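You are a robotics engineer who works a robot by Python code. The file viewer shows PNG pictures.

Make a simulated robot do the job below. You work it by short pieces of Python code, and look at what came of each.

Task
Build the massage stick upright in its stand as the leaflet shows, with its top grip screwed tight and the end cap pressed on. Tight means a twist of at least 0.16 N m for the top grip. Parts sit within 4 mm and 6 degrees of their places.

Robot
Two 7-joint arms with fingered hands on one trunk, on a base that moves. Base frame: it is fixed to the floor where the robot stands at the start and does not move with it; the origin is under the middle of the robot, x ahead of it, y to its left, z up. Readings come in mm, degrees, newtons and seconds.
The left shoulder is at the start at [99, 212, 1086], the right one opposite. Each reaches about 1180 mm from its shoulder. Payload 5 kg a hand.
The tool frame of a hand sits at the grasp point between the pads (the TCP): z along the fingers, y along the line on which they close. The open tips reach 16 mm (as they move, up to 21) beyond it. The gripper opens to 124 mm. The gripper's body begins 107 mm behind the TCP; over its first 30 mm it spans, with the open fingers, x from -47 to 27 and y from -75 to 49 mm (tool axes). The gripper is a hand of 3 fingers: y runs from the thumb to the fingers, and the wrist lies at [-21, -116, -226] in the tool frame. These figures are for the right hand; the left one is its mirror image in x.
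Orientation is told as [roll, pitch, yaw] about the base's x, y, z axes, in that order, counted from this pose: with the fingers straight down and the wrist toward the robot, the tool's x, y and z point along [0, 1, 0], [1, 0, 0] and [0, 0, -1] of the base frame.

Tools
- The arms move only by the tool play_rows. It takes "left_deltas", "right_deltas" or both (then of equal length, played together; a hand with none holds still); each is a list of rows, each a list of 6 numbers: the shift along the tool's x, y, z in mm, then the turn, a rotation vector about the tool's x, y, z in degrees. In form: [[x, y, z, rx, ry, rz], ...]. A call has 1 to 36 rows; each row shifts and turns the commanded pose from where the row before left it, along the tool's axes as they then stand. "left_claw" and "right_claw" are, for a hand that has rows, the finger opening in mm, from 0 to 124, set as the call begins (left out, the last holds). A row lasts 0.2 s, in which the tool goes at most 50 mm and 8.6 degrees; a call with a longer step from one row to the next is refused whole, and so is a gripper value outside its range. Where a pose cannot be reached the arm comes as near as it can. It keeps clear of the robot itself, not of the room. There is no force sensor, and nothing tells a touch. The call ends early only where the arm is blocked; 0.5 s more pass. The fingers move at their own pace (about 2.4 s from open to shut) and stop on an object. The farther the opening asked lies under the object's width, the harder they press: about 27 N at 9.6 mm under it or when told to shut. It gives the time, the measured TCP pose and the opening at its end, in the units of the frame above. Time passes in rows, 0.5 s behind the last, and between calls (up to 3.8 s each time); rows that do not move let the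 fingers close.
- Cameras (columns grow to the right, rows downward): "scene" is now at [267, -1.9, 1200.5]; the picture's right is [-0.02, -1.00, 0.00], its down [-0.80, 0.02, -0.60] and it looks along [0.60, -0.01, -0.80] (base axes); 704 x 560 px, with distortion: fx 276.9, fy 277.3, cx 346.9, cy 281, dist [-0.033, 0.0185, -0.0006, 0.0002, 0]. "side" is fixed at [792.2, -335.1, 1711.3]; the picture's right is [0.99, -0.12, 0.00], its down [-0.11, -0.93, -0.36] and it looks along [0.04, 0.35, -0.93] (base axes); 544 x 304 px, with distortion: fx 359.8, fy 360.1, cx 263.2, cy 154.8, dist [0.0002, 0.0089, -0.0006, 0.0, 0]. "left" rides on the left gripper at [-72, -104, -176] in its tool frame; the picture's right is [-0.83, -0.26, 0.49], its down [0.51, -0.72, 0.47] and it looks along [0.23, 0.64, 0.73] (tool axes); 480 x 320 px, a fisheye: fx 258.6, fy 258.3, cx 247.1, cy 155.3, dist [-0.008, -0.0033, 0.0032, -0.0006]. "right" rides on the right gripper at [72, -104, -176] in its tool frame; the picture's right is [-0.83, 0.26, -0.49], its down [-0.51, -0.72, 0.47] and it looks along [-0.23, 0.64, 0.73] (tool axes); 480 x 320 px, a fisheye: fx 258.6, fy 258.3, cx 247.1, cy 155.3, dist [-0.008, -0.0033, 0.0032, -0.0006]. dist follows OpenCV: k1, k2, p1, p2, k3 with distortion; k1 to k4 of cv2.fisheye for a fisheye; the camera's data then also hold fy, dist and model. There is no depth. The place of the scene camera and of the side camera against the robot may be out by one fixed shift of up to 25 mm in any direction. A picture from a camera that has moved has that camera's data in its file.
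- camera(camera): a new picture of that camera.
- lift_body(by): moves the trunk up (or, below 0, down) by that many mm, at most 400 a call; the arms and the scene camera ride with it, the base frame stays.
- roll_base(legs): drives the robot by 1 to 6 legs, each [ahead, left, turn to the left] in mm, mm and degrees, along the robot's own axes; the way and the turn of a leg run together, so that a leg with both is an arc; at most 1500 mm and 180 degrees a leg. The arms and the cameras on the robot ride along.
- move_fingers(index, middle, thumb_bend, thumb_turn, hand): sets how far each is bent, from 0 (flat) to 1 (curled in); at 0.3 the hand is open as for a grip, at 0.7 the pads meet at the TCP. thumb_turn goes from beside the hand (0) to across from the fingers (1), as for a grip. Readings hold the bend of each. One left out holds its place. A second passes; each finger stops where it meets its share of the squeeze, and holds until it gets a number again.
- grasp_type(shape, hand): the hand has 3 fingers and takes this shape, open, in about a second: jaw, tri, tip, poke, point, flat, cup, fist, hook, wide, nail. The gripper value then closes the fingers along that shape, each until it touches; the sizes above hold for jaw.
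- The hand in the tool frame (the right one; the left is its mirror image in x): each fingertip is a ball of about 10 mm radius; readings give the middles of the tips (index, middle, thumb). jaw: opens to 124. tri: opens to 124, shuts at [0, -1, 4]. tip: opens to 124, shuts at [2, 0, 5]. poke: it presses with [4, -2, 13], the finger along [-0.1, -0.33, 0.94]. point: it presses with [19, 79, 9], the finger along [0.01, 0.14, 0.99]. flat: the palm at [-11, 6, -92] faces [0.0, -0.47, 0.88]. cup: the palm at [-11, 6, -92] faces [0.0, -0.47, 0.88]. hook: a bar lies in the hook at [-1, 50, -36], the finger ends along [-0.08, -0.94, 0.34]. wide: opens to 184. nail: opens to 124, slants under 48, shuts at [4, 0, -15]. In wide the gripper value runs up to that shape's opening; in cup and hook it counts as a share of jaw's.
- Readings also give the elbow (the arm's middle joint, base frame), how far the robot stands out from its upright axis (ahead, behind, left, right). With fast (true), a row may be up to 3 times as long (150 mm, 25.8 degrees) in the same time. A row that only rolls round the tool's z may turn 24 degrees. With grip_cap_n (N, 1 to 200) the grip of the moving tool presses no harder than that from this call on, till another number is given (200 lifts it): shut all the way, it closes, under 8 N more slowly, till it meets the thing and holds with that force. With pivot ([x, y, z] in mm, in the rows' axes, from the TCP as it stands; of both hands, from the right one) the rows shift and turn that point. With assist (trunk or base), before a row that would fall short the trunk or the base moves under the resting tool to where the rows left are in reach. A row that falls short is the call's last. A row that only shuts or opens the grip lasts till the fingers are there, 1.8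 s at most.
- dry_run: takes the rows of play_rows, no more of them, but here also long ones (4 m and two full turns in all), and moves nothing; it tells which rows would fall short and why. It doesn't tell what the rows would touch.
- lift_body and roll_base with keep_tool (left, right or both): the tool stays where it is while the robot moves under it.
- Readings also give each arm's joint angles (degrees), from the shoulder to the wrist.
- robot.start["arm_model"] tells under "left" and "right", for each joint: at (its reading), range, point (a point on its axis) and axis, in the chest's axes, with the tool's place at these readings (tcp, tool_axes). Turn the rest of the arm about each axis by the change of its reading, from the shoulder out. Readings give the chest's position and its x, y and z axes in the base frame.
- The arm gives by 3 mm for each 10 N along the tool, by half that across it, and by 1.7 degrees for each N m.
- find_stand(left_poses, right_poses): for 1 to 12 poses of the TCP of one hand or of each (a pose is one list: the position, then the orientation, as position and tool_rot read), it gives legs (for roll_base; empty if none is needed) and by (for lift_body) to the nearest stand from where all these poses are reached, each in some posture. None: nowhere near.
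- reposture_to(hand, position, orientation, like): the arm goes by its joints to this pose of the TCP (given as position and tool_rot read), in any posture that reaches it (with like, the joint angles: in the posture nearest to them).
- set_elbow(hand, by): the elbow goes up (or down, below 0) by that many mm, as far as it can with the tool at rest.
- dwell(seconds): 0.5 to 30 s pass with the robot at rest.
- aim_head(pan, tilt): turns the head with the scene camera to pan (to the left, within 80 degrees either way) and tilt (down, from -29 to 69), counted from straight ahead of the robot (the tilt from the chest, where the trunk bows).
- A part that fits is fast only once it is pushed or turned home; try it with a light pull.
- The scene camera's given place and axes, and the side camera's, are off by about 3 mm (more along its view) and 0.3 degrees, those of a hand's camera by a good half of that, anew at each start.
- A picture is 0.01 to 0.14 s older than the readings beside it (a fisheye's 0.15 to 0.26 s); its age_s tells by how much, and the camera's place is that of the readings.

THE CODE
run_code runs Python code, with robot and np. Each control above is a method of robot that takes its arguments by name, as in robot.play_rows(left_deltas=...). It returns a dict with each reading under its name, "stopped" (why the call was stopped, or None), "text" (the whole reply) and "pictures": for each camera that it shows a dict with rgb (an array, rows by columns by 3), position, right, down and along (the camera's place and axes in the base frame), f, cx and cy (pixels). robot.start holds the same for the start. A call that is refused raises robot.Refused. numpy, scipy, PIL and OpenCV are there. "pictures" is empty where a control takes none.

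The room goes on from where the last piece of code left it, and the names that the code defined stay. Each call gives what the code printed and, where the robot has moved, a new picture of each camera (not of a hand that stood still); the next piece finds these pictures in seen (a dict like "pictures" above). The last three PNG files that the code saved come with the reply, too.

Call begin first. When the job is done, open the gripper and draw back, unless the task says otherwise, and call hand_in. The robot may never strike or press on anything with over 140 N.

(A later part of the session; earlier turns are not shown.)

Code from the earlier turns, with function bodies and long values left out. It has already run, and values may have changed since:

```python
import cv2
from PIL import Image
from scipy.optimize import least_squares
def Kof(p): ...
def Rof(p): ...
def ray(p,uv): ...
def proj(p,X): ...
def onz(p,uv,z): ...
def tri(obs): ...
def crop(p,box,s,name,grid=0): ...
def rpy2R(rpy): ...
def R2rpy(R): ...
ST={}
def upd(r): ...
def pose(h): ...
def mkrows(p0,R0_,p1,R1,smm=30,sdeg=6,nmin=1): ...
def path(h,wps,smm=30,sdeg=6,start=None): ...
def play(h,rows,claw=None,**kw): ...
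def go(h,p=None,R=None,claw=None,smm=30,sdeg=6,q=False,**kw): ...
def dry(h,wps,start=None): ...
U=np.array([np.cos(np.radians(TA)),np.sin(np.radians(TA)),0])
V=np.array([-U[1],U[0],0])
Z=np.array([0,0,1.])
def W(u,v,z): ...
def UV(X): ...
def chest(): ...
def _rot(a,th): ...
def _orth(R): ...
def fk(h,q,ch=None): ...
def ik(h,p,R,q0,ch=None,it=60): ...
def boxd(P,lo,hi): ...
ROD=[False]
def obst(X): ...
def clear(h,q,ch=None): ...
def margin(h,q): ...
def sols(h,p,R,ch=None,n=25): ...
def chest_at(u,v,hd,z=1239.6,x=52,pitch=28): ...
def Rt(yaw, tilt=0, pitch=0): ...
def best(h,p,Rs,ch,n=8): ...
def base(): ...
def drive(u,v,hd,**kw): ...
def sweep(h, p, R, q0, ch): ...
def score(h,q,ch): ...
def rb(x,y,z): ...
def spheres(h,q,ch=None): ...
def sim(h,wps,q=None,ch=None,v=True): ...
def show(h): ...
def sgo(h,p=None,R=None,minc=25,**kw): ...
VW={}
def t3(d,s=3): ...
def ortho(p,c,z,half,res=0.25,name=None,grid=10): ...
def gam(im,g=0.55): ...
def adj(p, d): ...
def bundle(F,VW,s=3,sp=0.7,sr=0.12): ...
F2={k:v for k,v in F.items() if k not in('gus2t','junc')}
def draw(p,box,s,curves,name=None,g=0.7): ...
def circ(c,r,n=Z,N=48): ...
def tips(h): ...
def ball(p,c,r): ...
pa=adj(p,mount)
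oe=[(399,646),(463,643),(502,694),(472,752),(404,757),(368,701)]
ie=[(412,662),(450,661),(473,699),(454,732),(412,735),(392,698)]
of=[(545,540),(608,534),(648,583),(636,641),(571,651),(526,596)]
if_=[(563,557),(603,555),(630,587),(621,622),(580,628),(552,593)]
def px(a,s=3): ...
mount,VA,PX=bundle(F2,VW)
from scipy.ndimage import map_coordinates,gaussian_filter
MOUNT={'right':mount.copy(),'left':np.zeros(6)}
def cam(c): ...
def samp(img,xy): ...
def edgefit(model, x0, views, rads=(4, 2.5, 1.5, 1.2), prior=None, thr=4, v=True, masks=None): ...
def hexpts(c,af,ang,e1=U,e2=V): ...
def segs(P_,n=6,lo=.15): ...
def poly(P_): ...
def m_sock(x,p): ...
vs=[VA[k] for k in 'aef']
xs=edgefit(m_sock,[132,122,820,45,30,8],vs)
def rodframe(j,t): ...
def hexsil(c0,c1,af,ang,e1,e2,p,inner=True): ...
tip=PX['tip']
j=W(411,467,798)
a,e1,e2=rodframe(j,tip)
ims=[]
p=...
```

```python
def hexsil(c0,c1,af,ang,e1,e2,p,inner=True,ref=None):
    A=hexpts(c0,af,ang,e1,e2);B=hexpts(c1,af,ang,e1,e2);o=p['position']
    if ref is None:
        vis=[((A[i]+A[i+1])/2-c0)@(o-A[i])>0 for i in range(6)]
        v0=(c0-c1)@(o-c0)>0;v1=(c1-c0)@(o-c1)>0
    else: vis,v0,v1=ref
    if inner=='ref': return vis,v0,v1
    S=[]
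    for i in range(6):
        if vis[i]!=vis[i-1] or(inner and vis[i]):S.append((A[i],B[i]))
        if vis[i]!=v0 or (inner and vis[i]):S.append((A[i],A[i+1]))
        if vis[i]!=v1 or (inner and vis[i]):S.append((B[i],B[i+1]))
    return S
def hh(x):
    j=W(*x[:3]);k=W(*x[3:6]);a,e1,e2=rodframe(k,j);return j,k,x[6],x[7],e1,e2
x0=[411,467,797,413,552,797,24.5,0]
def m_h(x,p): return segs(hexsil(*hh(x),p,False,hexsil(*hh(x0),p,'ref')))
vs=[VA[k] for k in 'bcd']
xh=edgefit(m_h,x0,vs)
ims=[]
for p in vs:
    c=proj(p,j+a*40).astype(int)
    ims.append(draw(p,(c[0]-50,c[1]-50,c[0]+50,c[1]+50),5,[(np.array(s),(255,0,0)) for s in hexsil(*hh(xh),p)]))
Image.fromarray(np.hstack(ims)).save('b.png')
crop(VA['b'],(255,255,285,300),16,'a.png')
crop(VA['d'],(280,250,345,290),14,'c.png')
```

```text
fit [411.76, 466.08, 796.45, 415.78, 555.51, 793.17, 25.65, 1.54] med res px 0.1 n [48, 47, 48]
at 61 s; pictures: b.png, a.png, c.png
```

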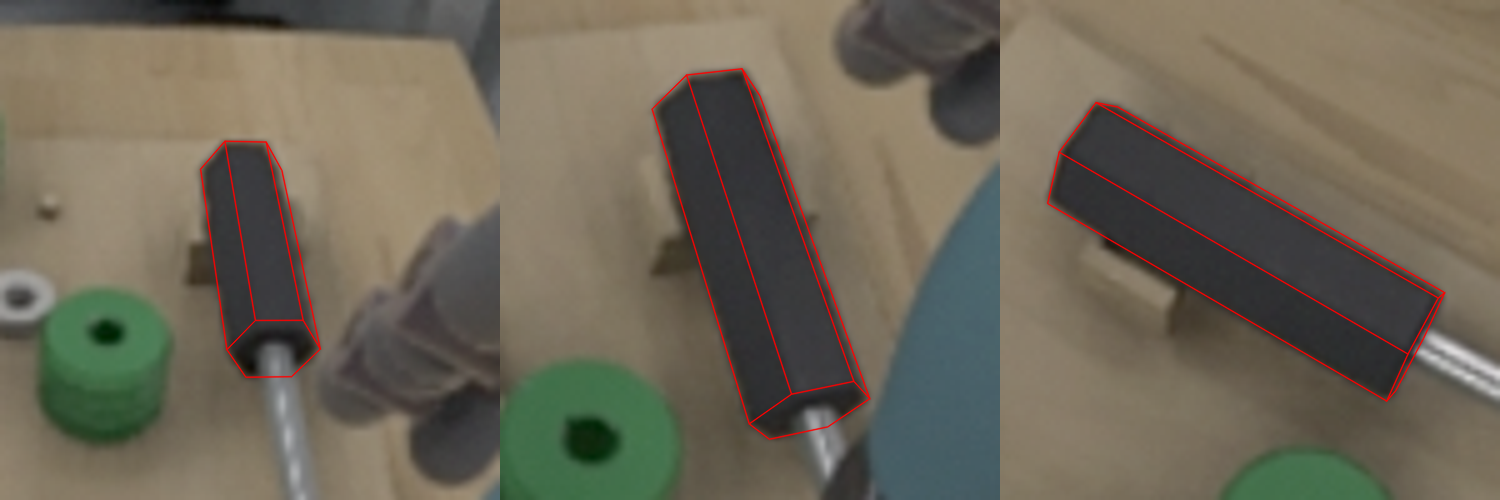

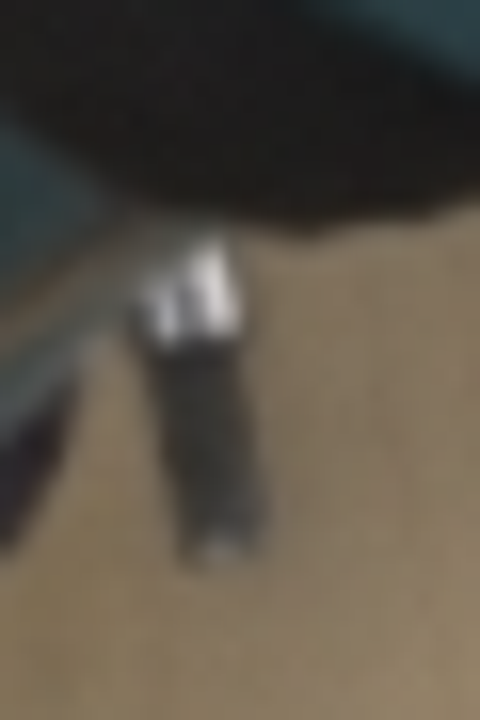

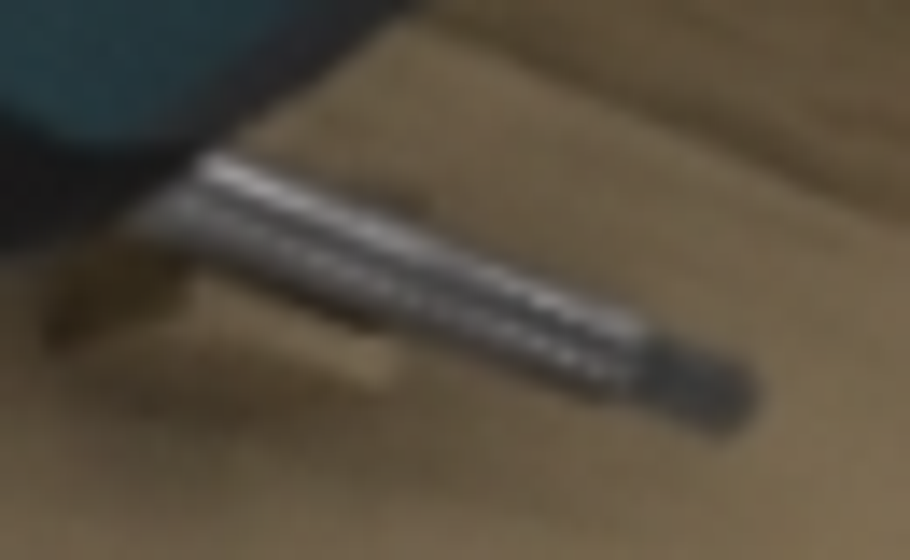

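```python
def obst(X):
    P=UV(X); D={}
    D['wall']=565-P[:,0]
    D['sill']=boxd(P,(520,-900,900),(700,520,945))
    D['table']=boxd(P,(0,-5,0),(548,700,770))
    a=np.array([20,765.]);b=np.array([162,1035.]);w=P[:,[0,2]]-a;t=np.clip(w@(b-a)/((b-a)@(b-a)),0,1)
    D['leaf']=np.hypot(np.linalg.norm(w-t[:,None]*(b-a),axis=1),np.maximum(np.maximum(234-P[:,1],P[:,1]-662),0))
    a=np.array([205,765.]);b=np.array([140,985.]);w=P[:,[0,2]]-a;t=np.clip(w@(b-a)/((b-a)@(b-a)),0,1)
    D['gus']=np.hypot(np.linalg.norm(w-t[:,None]*(b-a),axis=1),np.maximum(np.maximum(317-P[:,1],P[:,1]-574),0))
    D['shelf']=boxd(P,(100,740,0),(565,1600,1030))
    if ROD[0]: D['rod']=boxd(P,(117,107,760),(147,137,ROD[0]))
    if GRIP[0]: D['grip']=boxd(P,(321,200,760),(351,231,856))
    return D
GRIP=[True]
J=W(411.8,466,796.3);TIP=W(404.5,237.7,796.9);ad=(J-TIP)/np.linalg.norm(J-TIP);yaw_rod=np.degrees(np.arctan2(ad[1],ad[0]))-90;print(yaw_rod)
G=J-ad*38+Z*5
ok,w,q=sim('right',[(W(300,100,960),Rt(80,10)),(W(410,350,930),Rt(40,5)),(G+Z*60,Rt(yaw_rod)),(G,Rt(yaw_rod))])
for yf in (149,209):
  for b in [None,(-200,-520,85)]:
    ch=None if b is None else chest_at(*b,1370,-3,10)
    q1=sim('right',[(G+Z*150,Rt(yaw_rod)),(W(370,200,1000),Rt(50,0))],q)[2]
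    if b: q1=ik('right',W(330,100,1000),Rt(50,0),q1,ch)[0]
    print(yf,b);sim('right',[(W(330,60,1000),Rt(90,-20)),(W(280,60,1020),Rt(125,-55)),(W(200,80,1020),Rt(yf,-90)),(W(132,122,970),Rt(yf,-90)),(W(132,122,905),Rt(yf,-90))],q1,ch)
```

```text
19.468564473014226
sim ok False worst (22, 'leaf', 'fore') margin 2 [ 77.7  -9.7 -30.8   4.  -13.7 -65.9  92.6] [ 171.9   12.2 1215.9]
sim ok False worst (4, 'wall', 'fore') margin 2 [ 163.9  -21.   -97.9    4.  -102.7  108.  -170. ] [ -33.  -163.4 1753.9]
149 None
sim ok False worst (104, 'leaf', 'hand') margin 2 [  91.4  -21.   -79.4    4.   -79.4   49.7 -170. ] [  70.6   45.9 1306.8]
sim ok False worst (4, 'wall', 'fore') margin 2 [ 163.9  -21.   -97.9    4.  -102.7  108.  -170. ] [ -33.  -163.4 1753.9]
149 (-200, -520, 85)
sim ok False worst (256, 'leaf', 'hand') margin 2 [ 138.7  -21.   -87.1    4.   -87.6   85.9 -170. ] [ -36.9 -205.5 1639.1]
sim ok False worst (4, 'wall', 'fore') margin 2 [ 163.9  -21.   -97.9    4.  -102.7  108.  -170. ] [ -33.  -163.4 1753.9]
209 None
sim ok False worst (120, 'leaf', 'hand') margin 2 [ 167.8  -21.   -90.9    4.  -101.9  100.4 -170. ] [ -47.  -190.9 1767.9]
sim ok False worst (4, 'wall', 'fore') margin 2 [ 163.9  -21.   -97.9    4.  -102.7  108.  -170. ] [ -33.  -163.4 1753.9]
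209 (-200, -520, 85)
sim ok False worst (256, 'leaf', 'hand') margin 2 [ 162.8  -21.   -84.9    4.   -96.3   70.5 -170. ] [ -99.6 -332.6 1753.7]
at 61 s; pictures: none, as the robot has not moved
```

```python
print('feet',UV(onz(VA['f'],(25,236),40)),UV(onz(VA['f'],(30,290),40)),'base',UV(np.r_[base()[:2],0]))
Rg=Rt(yaw_rod)
for b in [(-90,-270,85,1370,-3,10),(-70,-250,85,1370,-3,10),(-100,-300,85,1300,30,22),(-60,-300,90,1300,30,22)]:
    ch=chest_at(*b);print(b)
    for q in sweep('right',G,Rg,[62,0,-26,48,-16,-86,85],ch)[:60:4]:
        c=clear('right',q,ch)
        if c[0]>30: print('   ',q,c,UV(fk('right',q,ch)[2][3]))
```

```text
feet [-167.9 -201.2   40. ] [  14.4 -291.7   40. ] base [-133.8 -348.5    0. ]
(-90, -270, 85, 1370, -3, 10)
    [ 54.5   3.1 -34.5  54.  -11.6 -91.9  89.5] (33, 'leaf', 'fore') [ 270.2  -31.7 1045.6]
    [ 63.3  11.2 -60.4  54.   13.1 -91.7 102.4] (60, 'leaf', 'fore') [ 336.4  -25.2 1096.7]
    [ 74.8  14.4 -87.3  54.   36.8 -86.3 113.8] (60, 'leaf', 'fore') [ 372.7   -2.5 1167.2]
    [  86.8   12.2 -114.8   54.    59.8  -76.8  122.4] (60, 'leaf', 'fore') [ 372.1   31.6 1243.3]
    [  96.4    4.6 -141.6   54.    83.2  -64.3  126.9] (60, 'leaf', 'fore') [ 332.7   70.6 1308.7]
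(-70, -250, 85, 1370, -3, 10)
    [ 49.4   1.2 -28.6  60.7 -18.5 -94.4  86.3] (31, 'leaf', 'fore') [ 266.2  -31.7 1016.4]
    [ 53.2   6.7 -40.9  60.7  -6.1 -96.   93.3] (49, 'leaf', 'fore') [ 309.8  -32.4 1036.5]
    [ 63.7  14.3 -66.3  60.7  18.  -94.5 107.2] (60, 'leaf', 'fore') [ 377.2  -18.9 1099. ]
    [ 76.7  16.7 -92.9  60.7  40.8 -87.7 119.2] (60, 'leaf', 'fore') [ 409.8   10.7 1179.4]
    [  89.6   13.  -119.9   60.7   62.7  -76.7  128. ] (60, 'leaf', 'fore') [ 401.    51.4 1263.6]
    [  99.3    4.2 -145.    60.7   84.3  -63.2  132.2] (60, 'leaf', 'fore') [ 351.9   93.6 1331.3]
(-100, -300, 85, 1300, 30, 22)
    [ 66.    0.9 -26.8  61.9 -18.2 -98.8  82.1] (33, 'leaf', 'fore') [260.9 -27.9 970.3]
    [  69.6    6.5  -38.8   61.9   -5.7 -100.3   89.2] (49, 'leaf', 'fore') [304.4 -31.2 990.8]
    [ 79.8  14.6 -63.6  61.9  19.  -98.6 103.3] (60, 'leaf', 'fore') [ 371.8  -25.  1055. ]
    [ 92.7  17.5 -89.8  61.9  42.1 -91.6 115.2] (60, 'leaf', 'fore') [ 405.2   -3.9 1138.4]
    [ 105.9   14.5 -116.7   61.9   64.1  -80.3  123.7] (60, 'leaf', 'fore') [ 397.9   28.7 1226.8]
    [ 116.5    5.8 -142.8   61.9   86.6  -66.1  127.5] (60, 'leaf', 'fore') [ 347.5   67.1 1302. ]
(-60, -300, 90, 1300, 30, 22)
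    [  62.4    3.8  -25.2   68.7  -18.7 -103.4   83.6] (45, 'grip', 'fore') [291.9 -25.9 949.2]
    [  66.     9.9  -36.6   68.7   -6.3 -105.    91.3] (54, 'grip', 'fore') [339.2 -26.9 971.1]
    [  76.6   18.9  -60.6   68.7   18.1 -103.5  106.4] (60, 'leaf', 'fore') [ 412.6  -16.5 1038.8]
    [ 90.3  22.7 -86.4  68.7  40.5 -96.4 119.2] (35, 'wall', 'upper') [ 450.4    7.9 1126.6]
    [ 104.9   20.4 -113.3   68.7   61.4  -84.9  128.5] (38, 'wall', 'upper') [ 446.5   42.5 1221.4]
    [ 117.    11.7 -139.4   68.7   82.3  -70.   133.5] (60, 'leaf', 'fore') [ 396.4   82.6 1307. ]
at 61 s; pictures: none, as the robot has not moved
```

```python
sgo('right',W(260,90,950),Rt(110,10))
sgo('right',W(335,320,940),Rt(60,5),claw=50)
r=drive(-90,-270,85);show('right')
sim('right',[(G+Z*70,Rg),(G,Rg)])
```

```text
right UV [261.   90.3 950.1] [ 10.    0.4 109.8] w 124.0 j [ 29.  43. -26. 121.  48. -73.  21.] elb [ 410. -437. 1037.] (62, 'sill', 'upper') t 62.9
right UV [333.8 319.5 940.4] [ 5.3  0.1 60.3] w 50.1 j [ 49.  17. -34.  89.   7. -88.  56.] elb [ 310. -204. 1025.] (78, 'leaf', 'cam') t 65.8
base [ -90.3 -271.6] 85.2 t 67.6
right UV [379.1 396.5 942. ] [ 5.4  0.  60.3] w 50.2 j [ 49.  17. -34.  89.   7. -88.  56.] elb [ 354. -125. 1026.] (103, 'sill', 'upper') t 67.6
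sim ok True worst (30, 'leaf', 'fore') margin 16 [ 54.7   2.4 -33.3  52.9 -12.8 -91.2  89. ] [ 264.8  -31.3 1047.3]
at 68 s; pictures: scene, right, left, side
```

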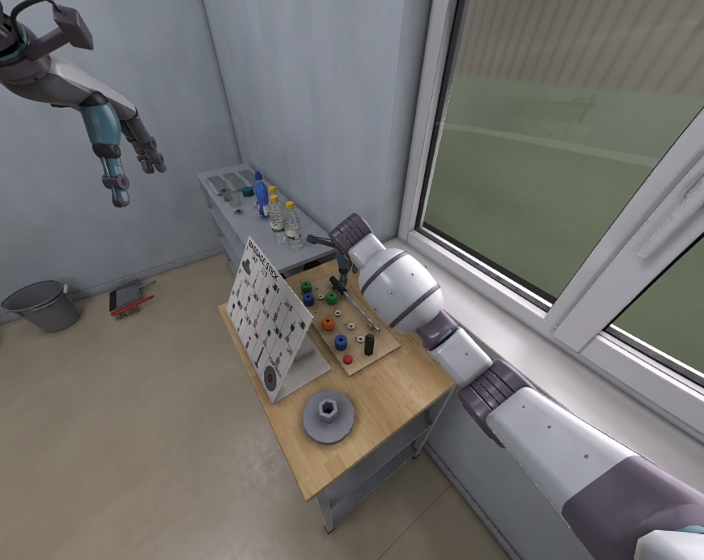

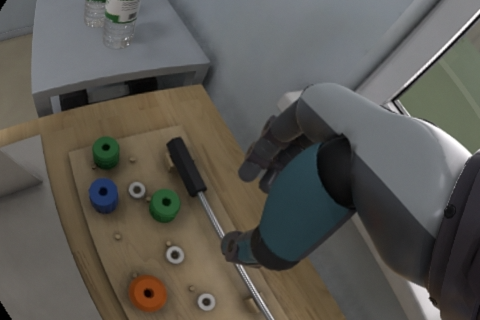

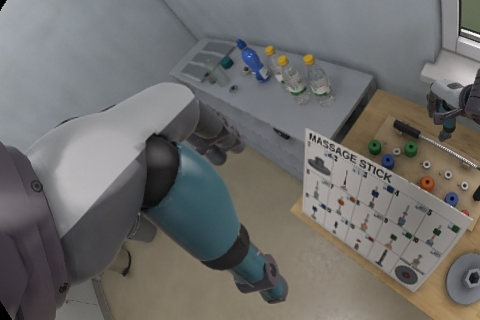

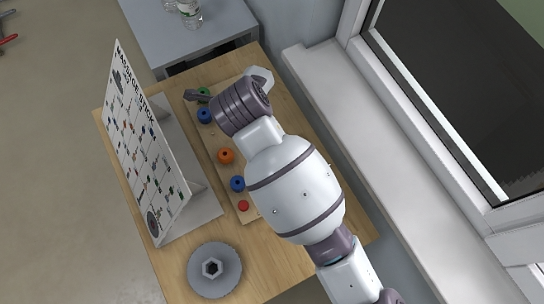

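```python
sgo('right',G+Z*100,Rt(35,0),claw=40)
r=upd(robot.set_elbow(hand='right',by=50));show('right')
sgo('right',G+Z*45,Rg); robot.dwell(seconds=0.5)
p=cam('right');print(ST['right_fingertips'])
def overlay(p,box=(0,100,340,320),s=4,name='a.png',extra=[]):
    cs=[(circ(PX[k],6),(255,255,0)) for k in PX if k in('g1','g2','b1','b2','o','s1','s2','s3','s4','red','grip')]
    cs+=[(ball(p,t,10),(0,255,0)) for t in p['tips']]+[(p['tcp'][0],(0,255,255))]
    return draw(p,box,s,cs+extra,name)
overlay(p,extra=[(np.array(s),(255,0,0)) for s in hexsil(*hh(xh),p)]+[(np.linspace(J,TIP,20),(255,0,0))]);
```

```text
right UV [410.6 428.7 901.5] [-0.3  0.  34.9] w 41.1 j [ 55.   8. -34.  70.  -7. -95.  73.] elb [ 307.  -51. 1047.] (67, 'leaf', 'fore') t 69.0
right UV [410.5 429.2 902.4] [-0.3 -0.2 34.9] w 41.1 j [ 63.  16. -53.  70.  11. -95.  85.] elb [ 370.  -54. 1101.] (95, 'leaf', 'fore') t 70.2
right UV [410.3 427.1 845.6] [ 0.4  0.  19.4] w 41.1 j [ 61.  11. -51.  59.   6. -97.  97.] elb [ 332.  -34. 1088.] (64, 'leaf', 'fore') t 71.3
[[7.5, 30.5, 5.2], [-15.2, 28.9, 5.8], [-0.6, -31.6, 2.5]]
at 72 s; pictures: scene, right, side, a.png
```

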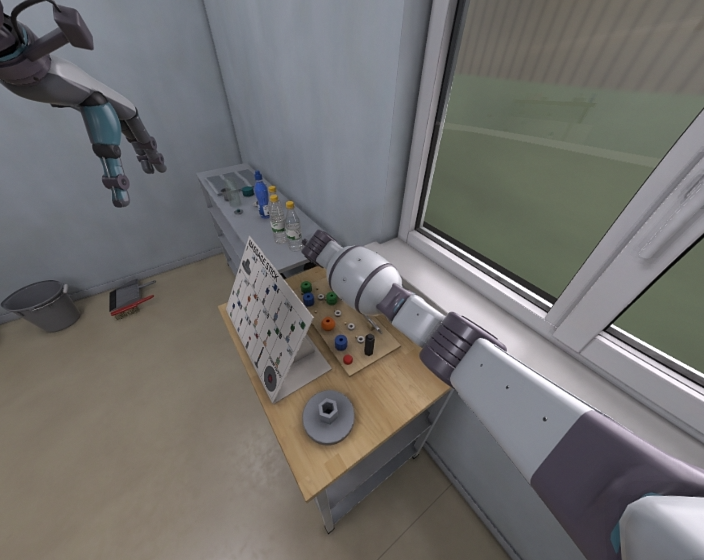

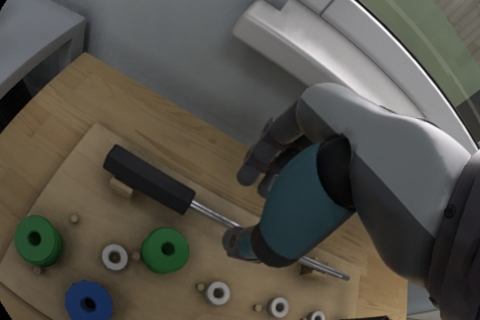

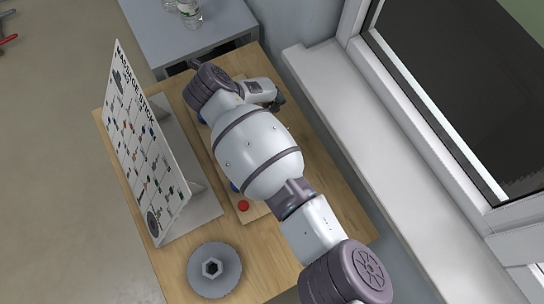

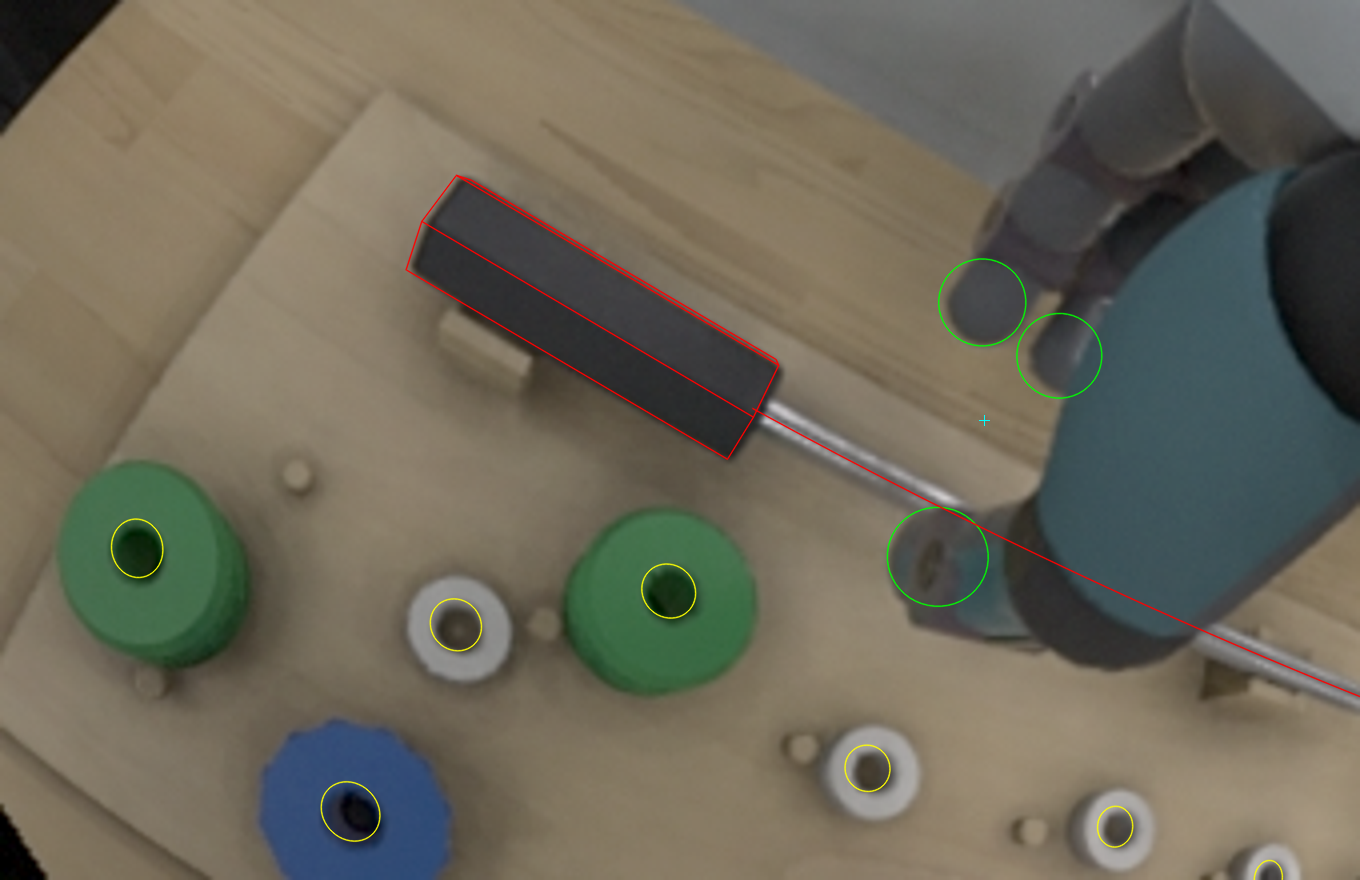

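```python
def hold(h,claw,n=1,**kw):
    r=play(h,[[0.]*6]*n,claw,**kw); print('w',ST[h+'_width'],ST[h+'_fingertips']); return r
G=J-ad*38+Z*3.2
sgo('right',G,Rg,smm=12)
hold('right',0,2)
robot.dwell(seconds=0.5)
p=cam('right');show('right')
overlay(p,extra=[(np.array(s),(255,0,0)) for s in hexsil(*hh(xh),p)]+[(np.linspace(J,TIP,20),(255,0,0))]);
```

```text
right UV [411.  429.1 796.9] [-0.1  0.4 19.6] w 41.1 j [ 61.   9. -52.  52.   6. -91.  98.] elb [ 315.  -29. 1084.] (53, 'leaf', 'fore') t 73.2
w 4.3 [[7.9, 7.9, 4.6], [-13.9, 7.8, 4.8], [-1.0, -14.4, 3.4]]
right UV [411.4 430.3 798.1] [-0.2  0.3 19.6] w 4.3 j [ 61.   9. -52.  52.   6. -91.  98.] elb [ 316.  -27. 1085.] (53, 'leaf', 'fore') t 76.1
at 77 s; pictures: scene, right, side, a.png
```

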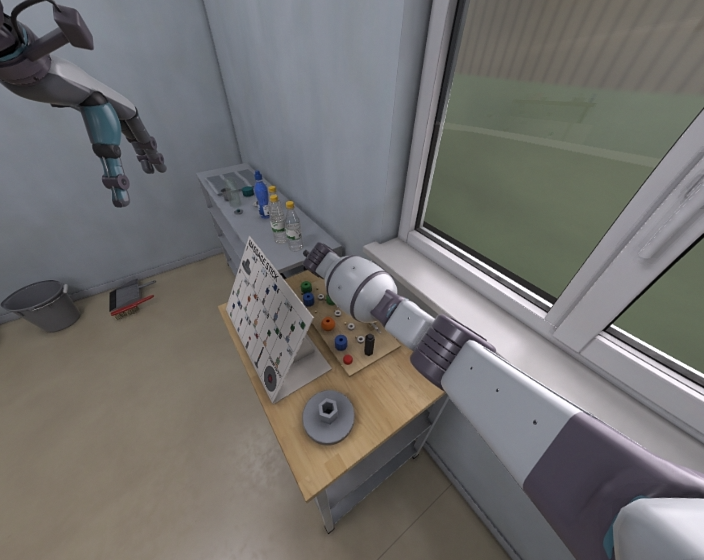

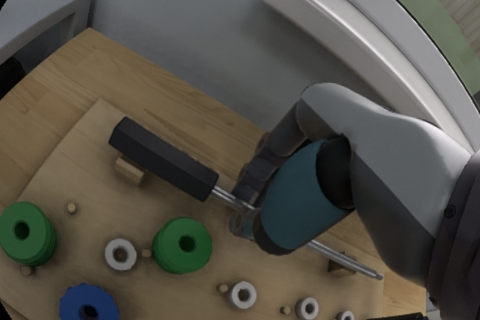

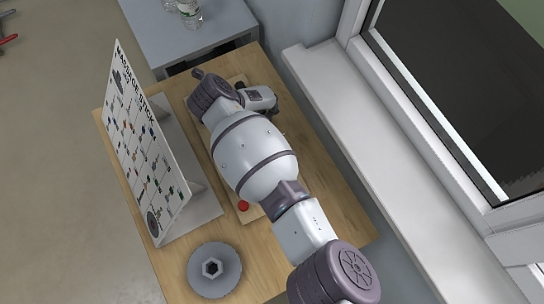

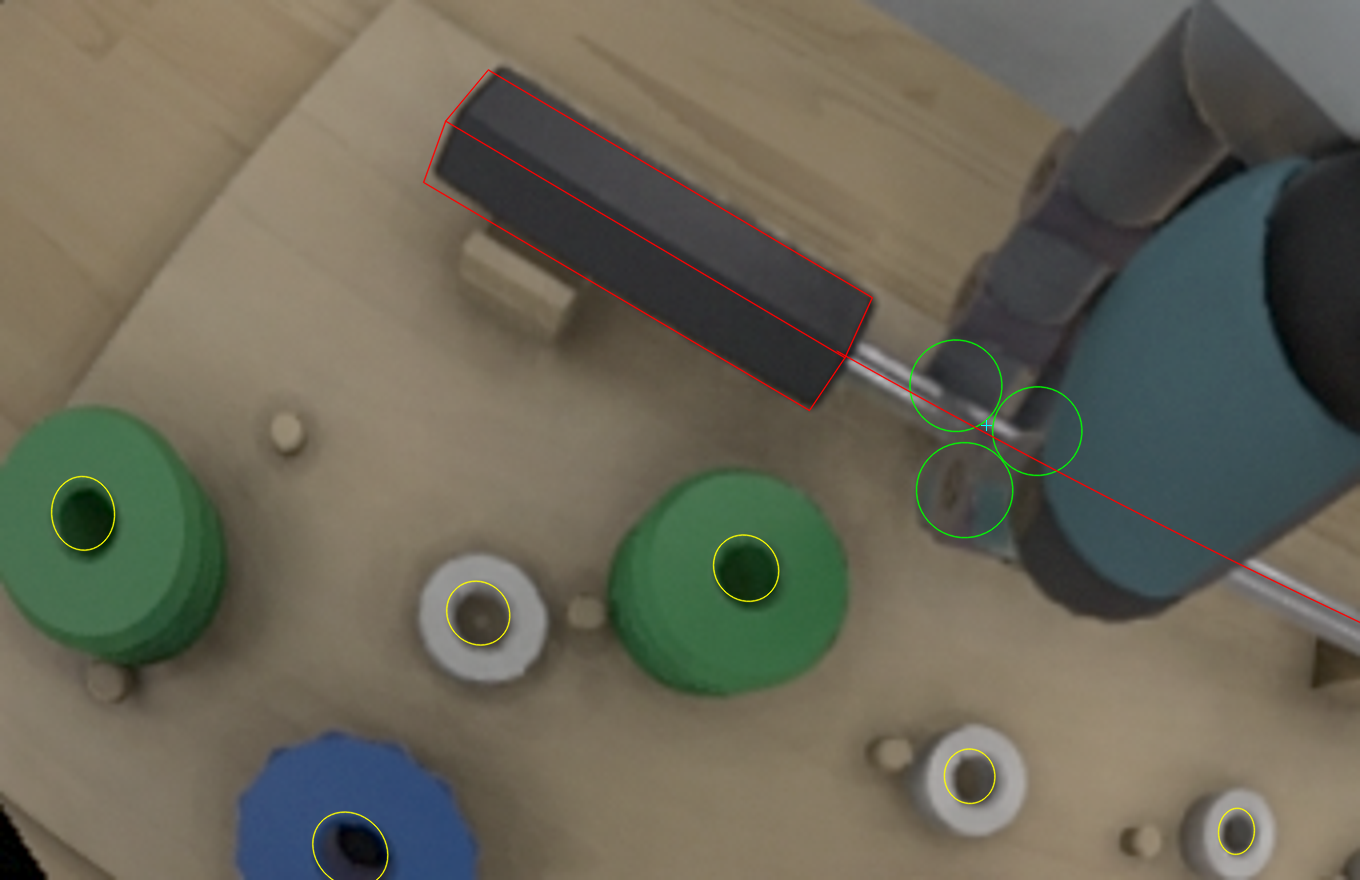

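```python
p_before=p
go('right',pose('right')[0]+Z*30,None,smm=6)
robot.dwell(seconds=0.5)
p=cam('right');print(ST['right_fingertips'])
Image.fromarray(np.vstack([p_before['rgb'][100:],p['rgb'][100:]])).resize((1440,1320),Image.BICUBIC).save('a.png')
```

```text
right UV [411.8 428.3 830.3] [-0.1  0.2 19.5] w 1.2 j [ 61.  10. -52.  56.   6. -95.  97.] elb [ 326.  -30. 1084.] (60, 'leaf', 'fore') t 78.0
[[11.1, 3.6, 3.2], [-16.2, 1.2, 1.0], [-0.3, -6.0, -0.6]]
at 78 s; pictures: scene, right, side, a.png
```

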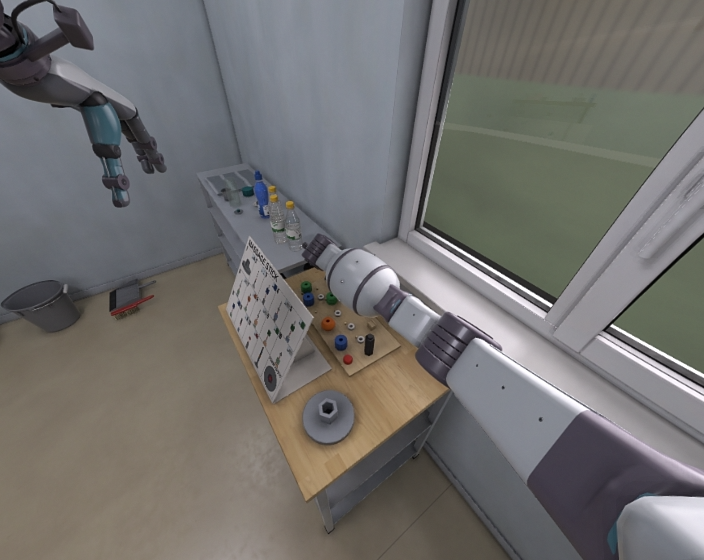

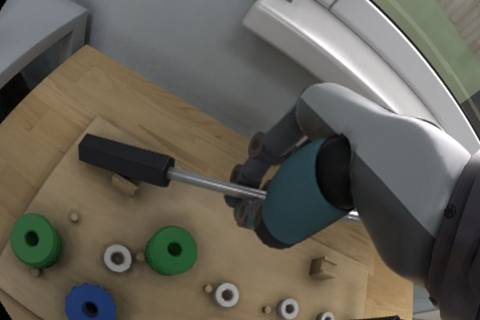

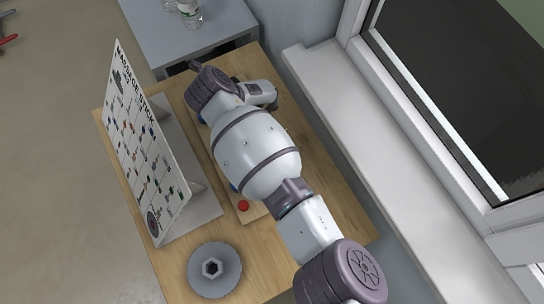

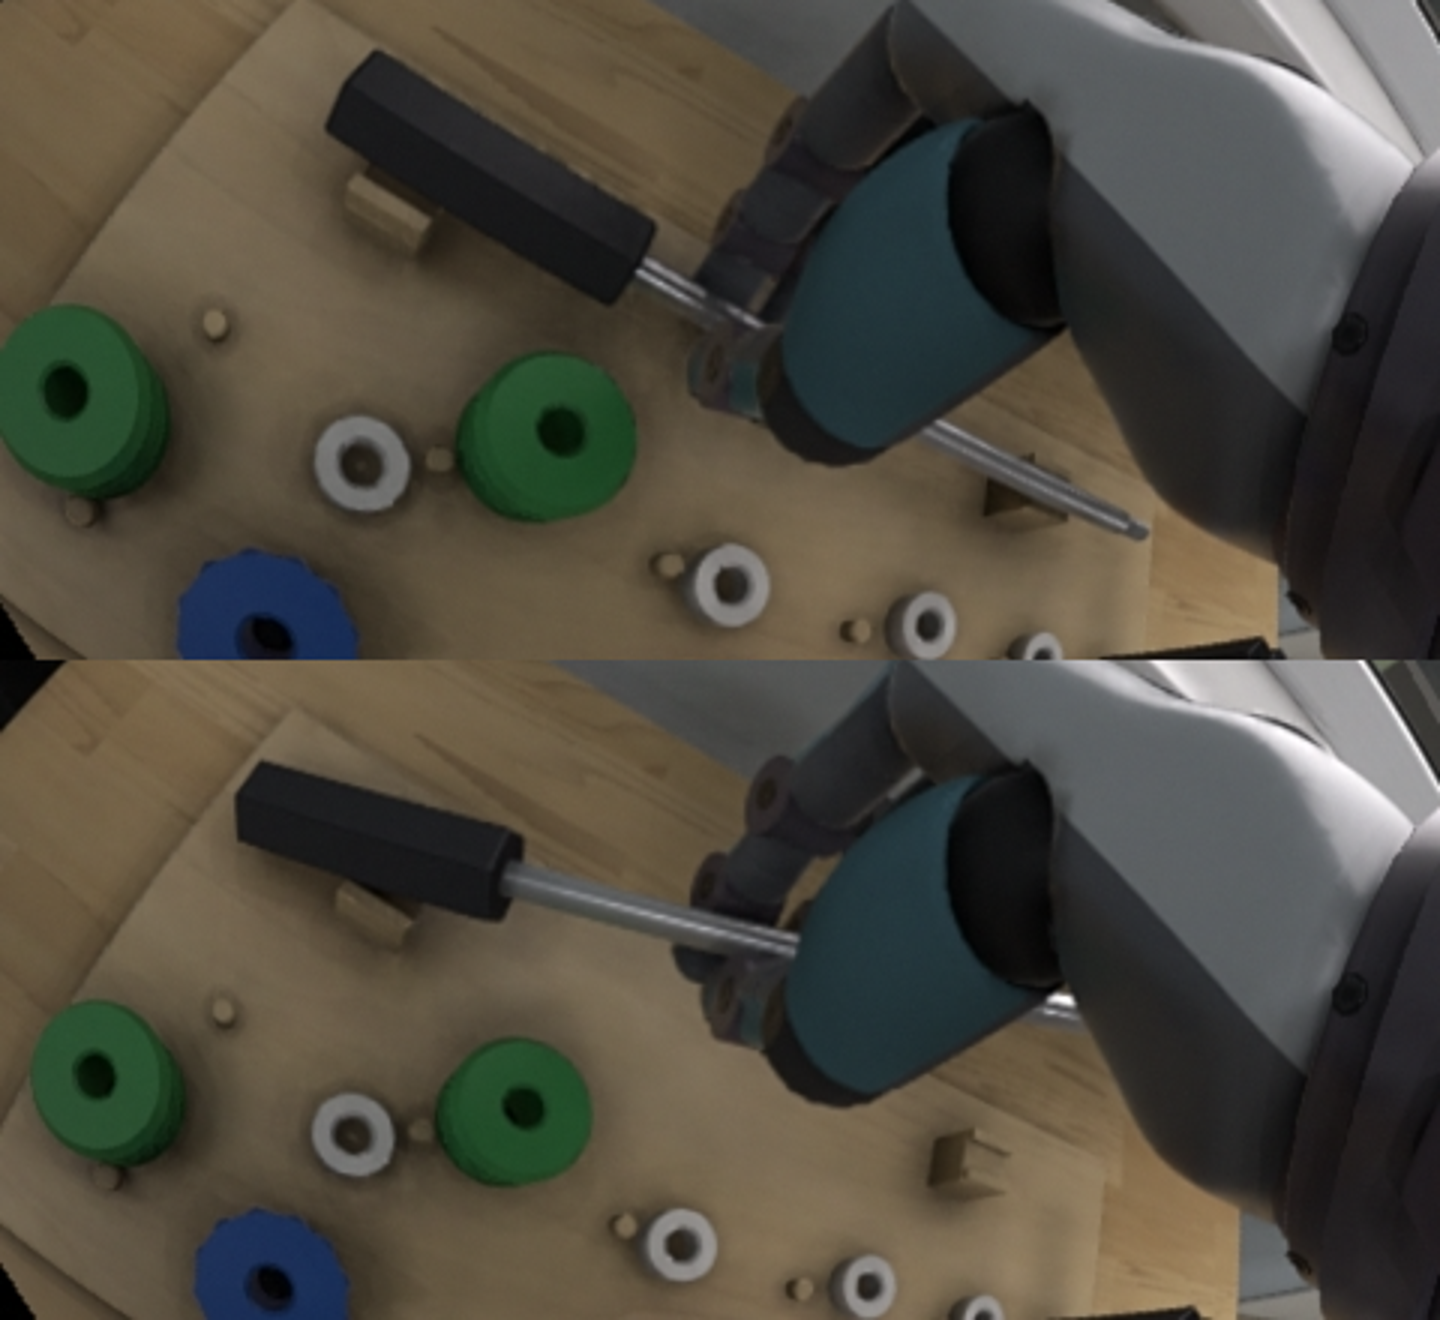

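```python
def rodpose(x):
    # x: junction u,v,z, azimuth (deg from +v toward +u), elevation, roll
    j=W(*x[:3]);az,el=np.radians(x[3:5]);a=np.cos(el)*(np.cos(az)*V+np.sin(az)*U)+np.sin(el)*Z
    e1=np.cross(a,Z);e1/=np.linalg.norm(e1);return j,j+90*a,26,x[5],e1,np.cross(e1,a)
def cylsil(a,b,r,p):
    n=np.cross(b-a,a-p['position']);n/=np.linalg.norm(n);return [(a+r*n,b+r*n),(a-r*n,b-r*n)]
# first guess from hand-picked corners
pts=dict(A=(262,762-660),B=(238,797-660),C=(238,838-660),D=(505,832-660),E=(500,920-660),Jn=(510,877-660),S=(790,945-660),T=(1070,1008-660))
uvs={k:px(v)+[0,100] for k,v in pts.items()}
def res(x):
    j,k,af,ang,e1,e2=rodpose(x);a=(k-j)/90
    A=hexpts(j,af,ang,e1,e2);B=hexpts(k,af,ang,e1,e2)
    r=[proj(p,B[1])-uvs['A'],proj(p,B[2])-uvs['B'],proj(p,B[3])-uvs['C'],proj(p,j)-uvs['Jn']]
    L_=proj(p,j-a*np.linspace(0,228,600)[:,None])
    r.append([np.linalg.norm(L_-uvs[k],axis=1).min() for k in 'ST'])
    return np.concatenate(r)
o=least_squares(res,[411,490,810,0,-15,0]);print(o.x,o.fun)
x0=o.x
def m_r(x,p):
    rp=rodpose(x);a=(rp[1]-rp[0])/90
    return segs(hexsil(*rp,p,False,hexsil(*rodpose(x0),p,'ref'))+cylsil(rp[0]-a*10,rp[0]-a*40,4.5,p))
xr=edgefit(m_r,x0,[p]);rp=rodpose(xr);a=(rp[1]-rp[0])/90
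print('tip',UV(rp[0]-a*228),'end',UV(rp[1]))
overlay(p,(40,100,400,320),4,extra=[(np.array(s),(255,0,0)) for s in hexsil(*rp,p)]+[(np.linspace(rp[0],rp[0]-a*228,20),(255,0,0))]);
crop(seen['scene'],(280,220,420,380),7,'b.png');crop(seen['side'],(190,55,320,230),6,'c.png')
```

```text
[424.7 498.8 797.7  -6.9 -15.9  -3.4] [-0.3 -0.3  0.3 -0.3  0.1  0.5 -0.1 -0.2  0.6  0.3]
fit [412.9, 501.13, 817.18, -0.35, -25.72, -0.01] med res px 0.13 n [60]
tip [414.1 295.7 916.1] end [412.4 582.2 778.1]
at 78 s; pictures: a.png, b.png, c.png
```

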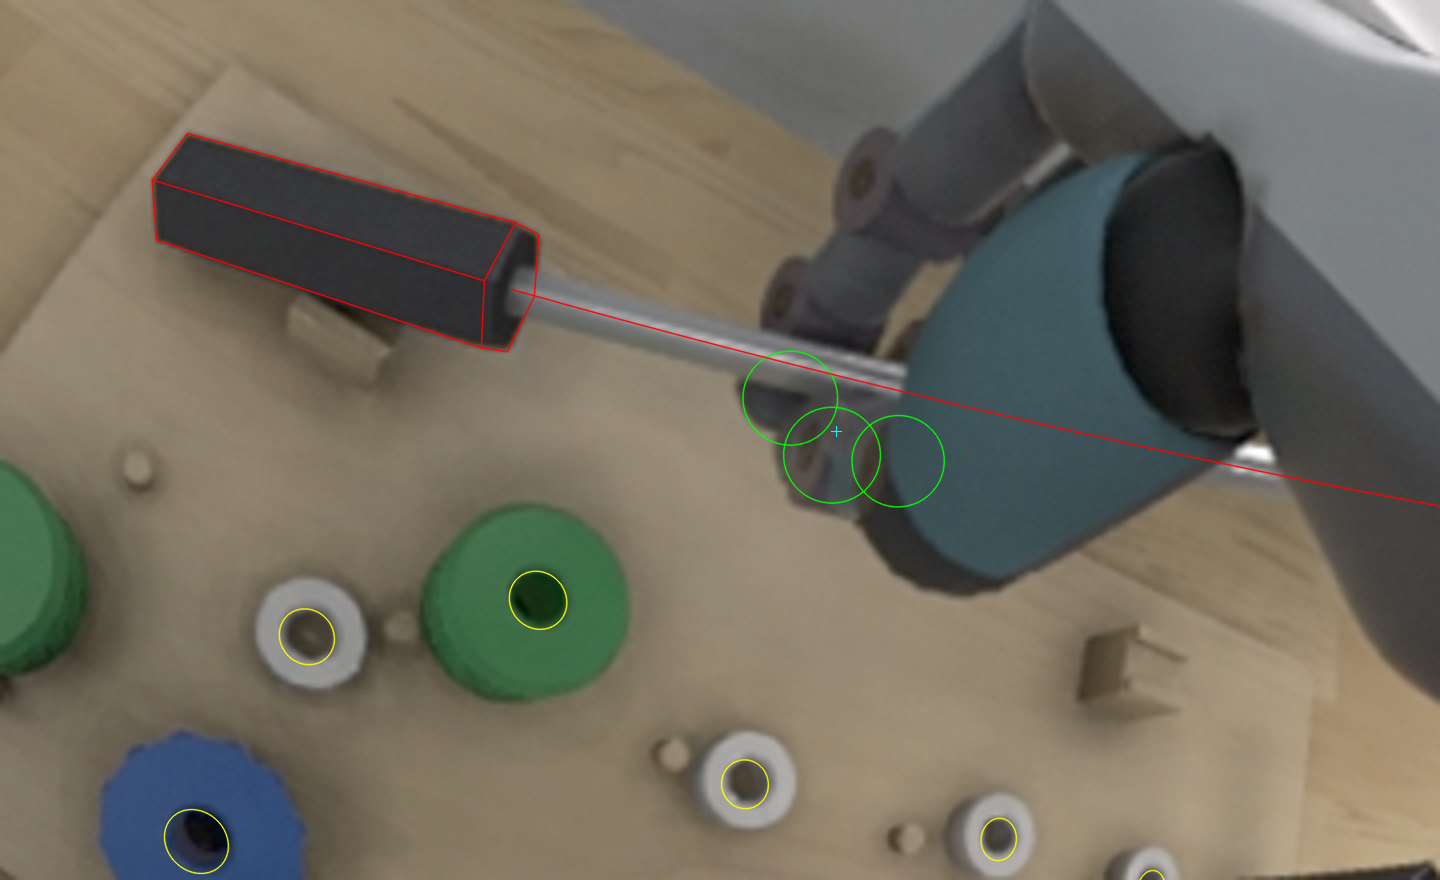

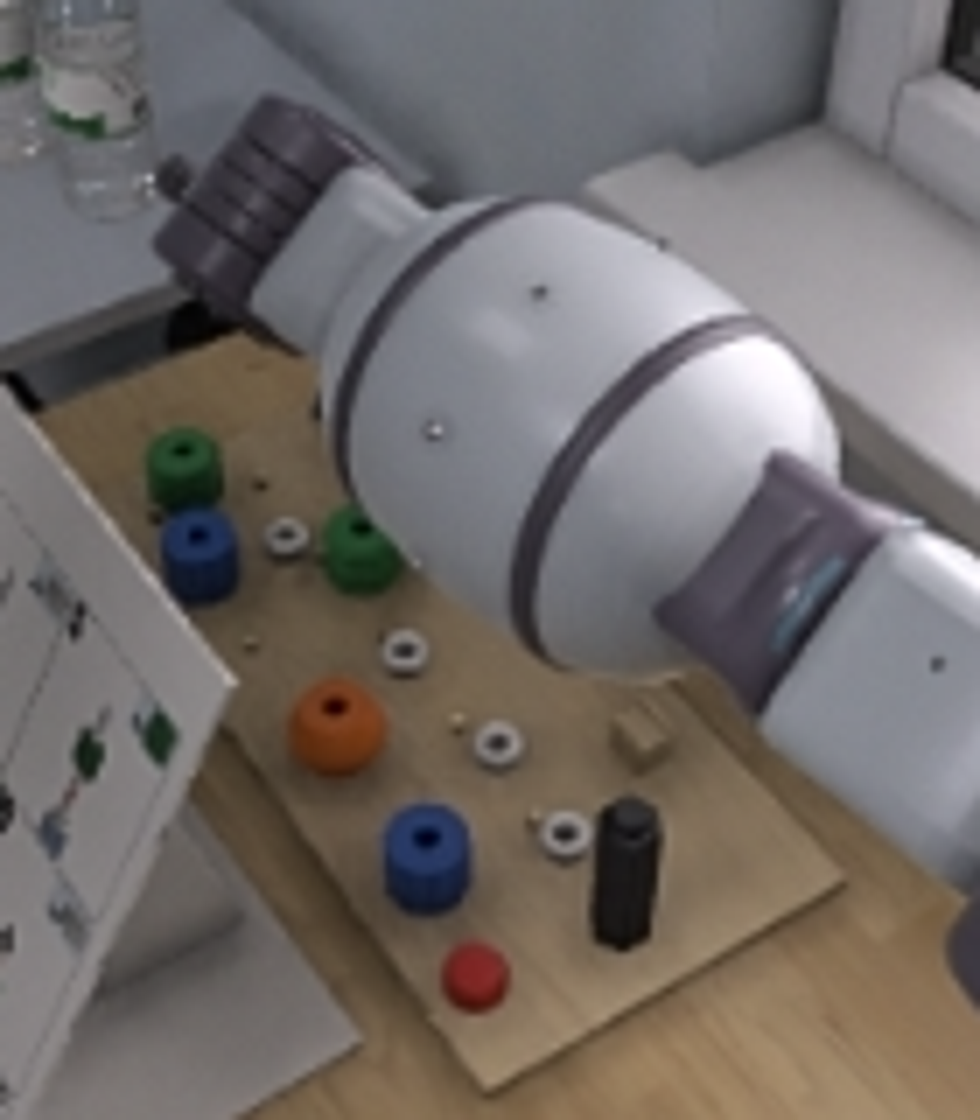

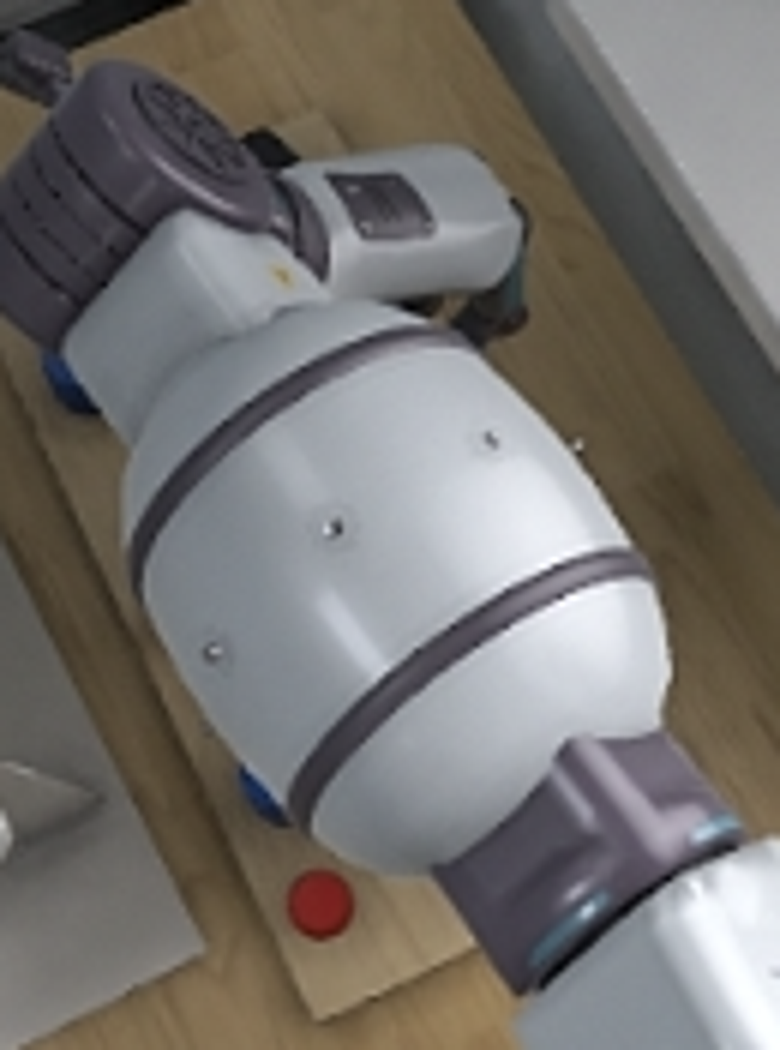

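```python
print('tip rest',UV(onz(p,(np.array([1140,625])+.5)/4-.5+[40,100],795)),UV(onz(p,(np.array([1185,660])+.5)/4-.5+[40,100],795)),UV(onz(p,(np.array([1115,640])+.5)/4-.5+[40,100],795)))
go('right',W(410.5,428,803),None,smm=3)
robot.dwell(seconds=0.5)
p=cam('right');print(ST['right_fingertips'])
overlay(p,(40,100,400,320),4);
```

```text
tip rest [417. 303. 795.] [411.8 282.2 795. ] [409.5 312.1 795. ]
right UV [409.6 429.8 802.9] [-0.1  0.2 19.5] w 0.0 j [ 61.   9. -53.  53.   7. -92.  98.] elb [ 319.  -25. 1080.] (53, 'leaf', 'fore') t 80.9
[[5.1, 4.1, 4.4], [-14.8, -0.7, 2.5], [-2.1, -5.6, 0.4]]
at 81 s; pictures: scene, right, side, a.png
```

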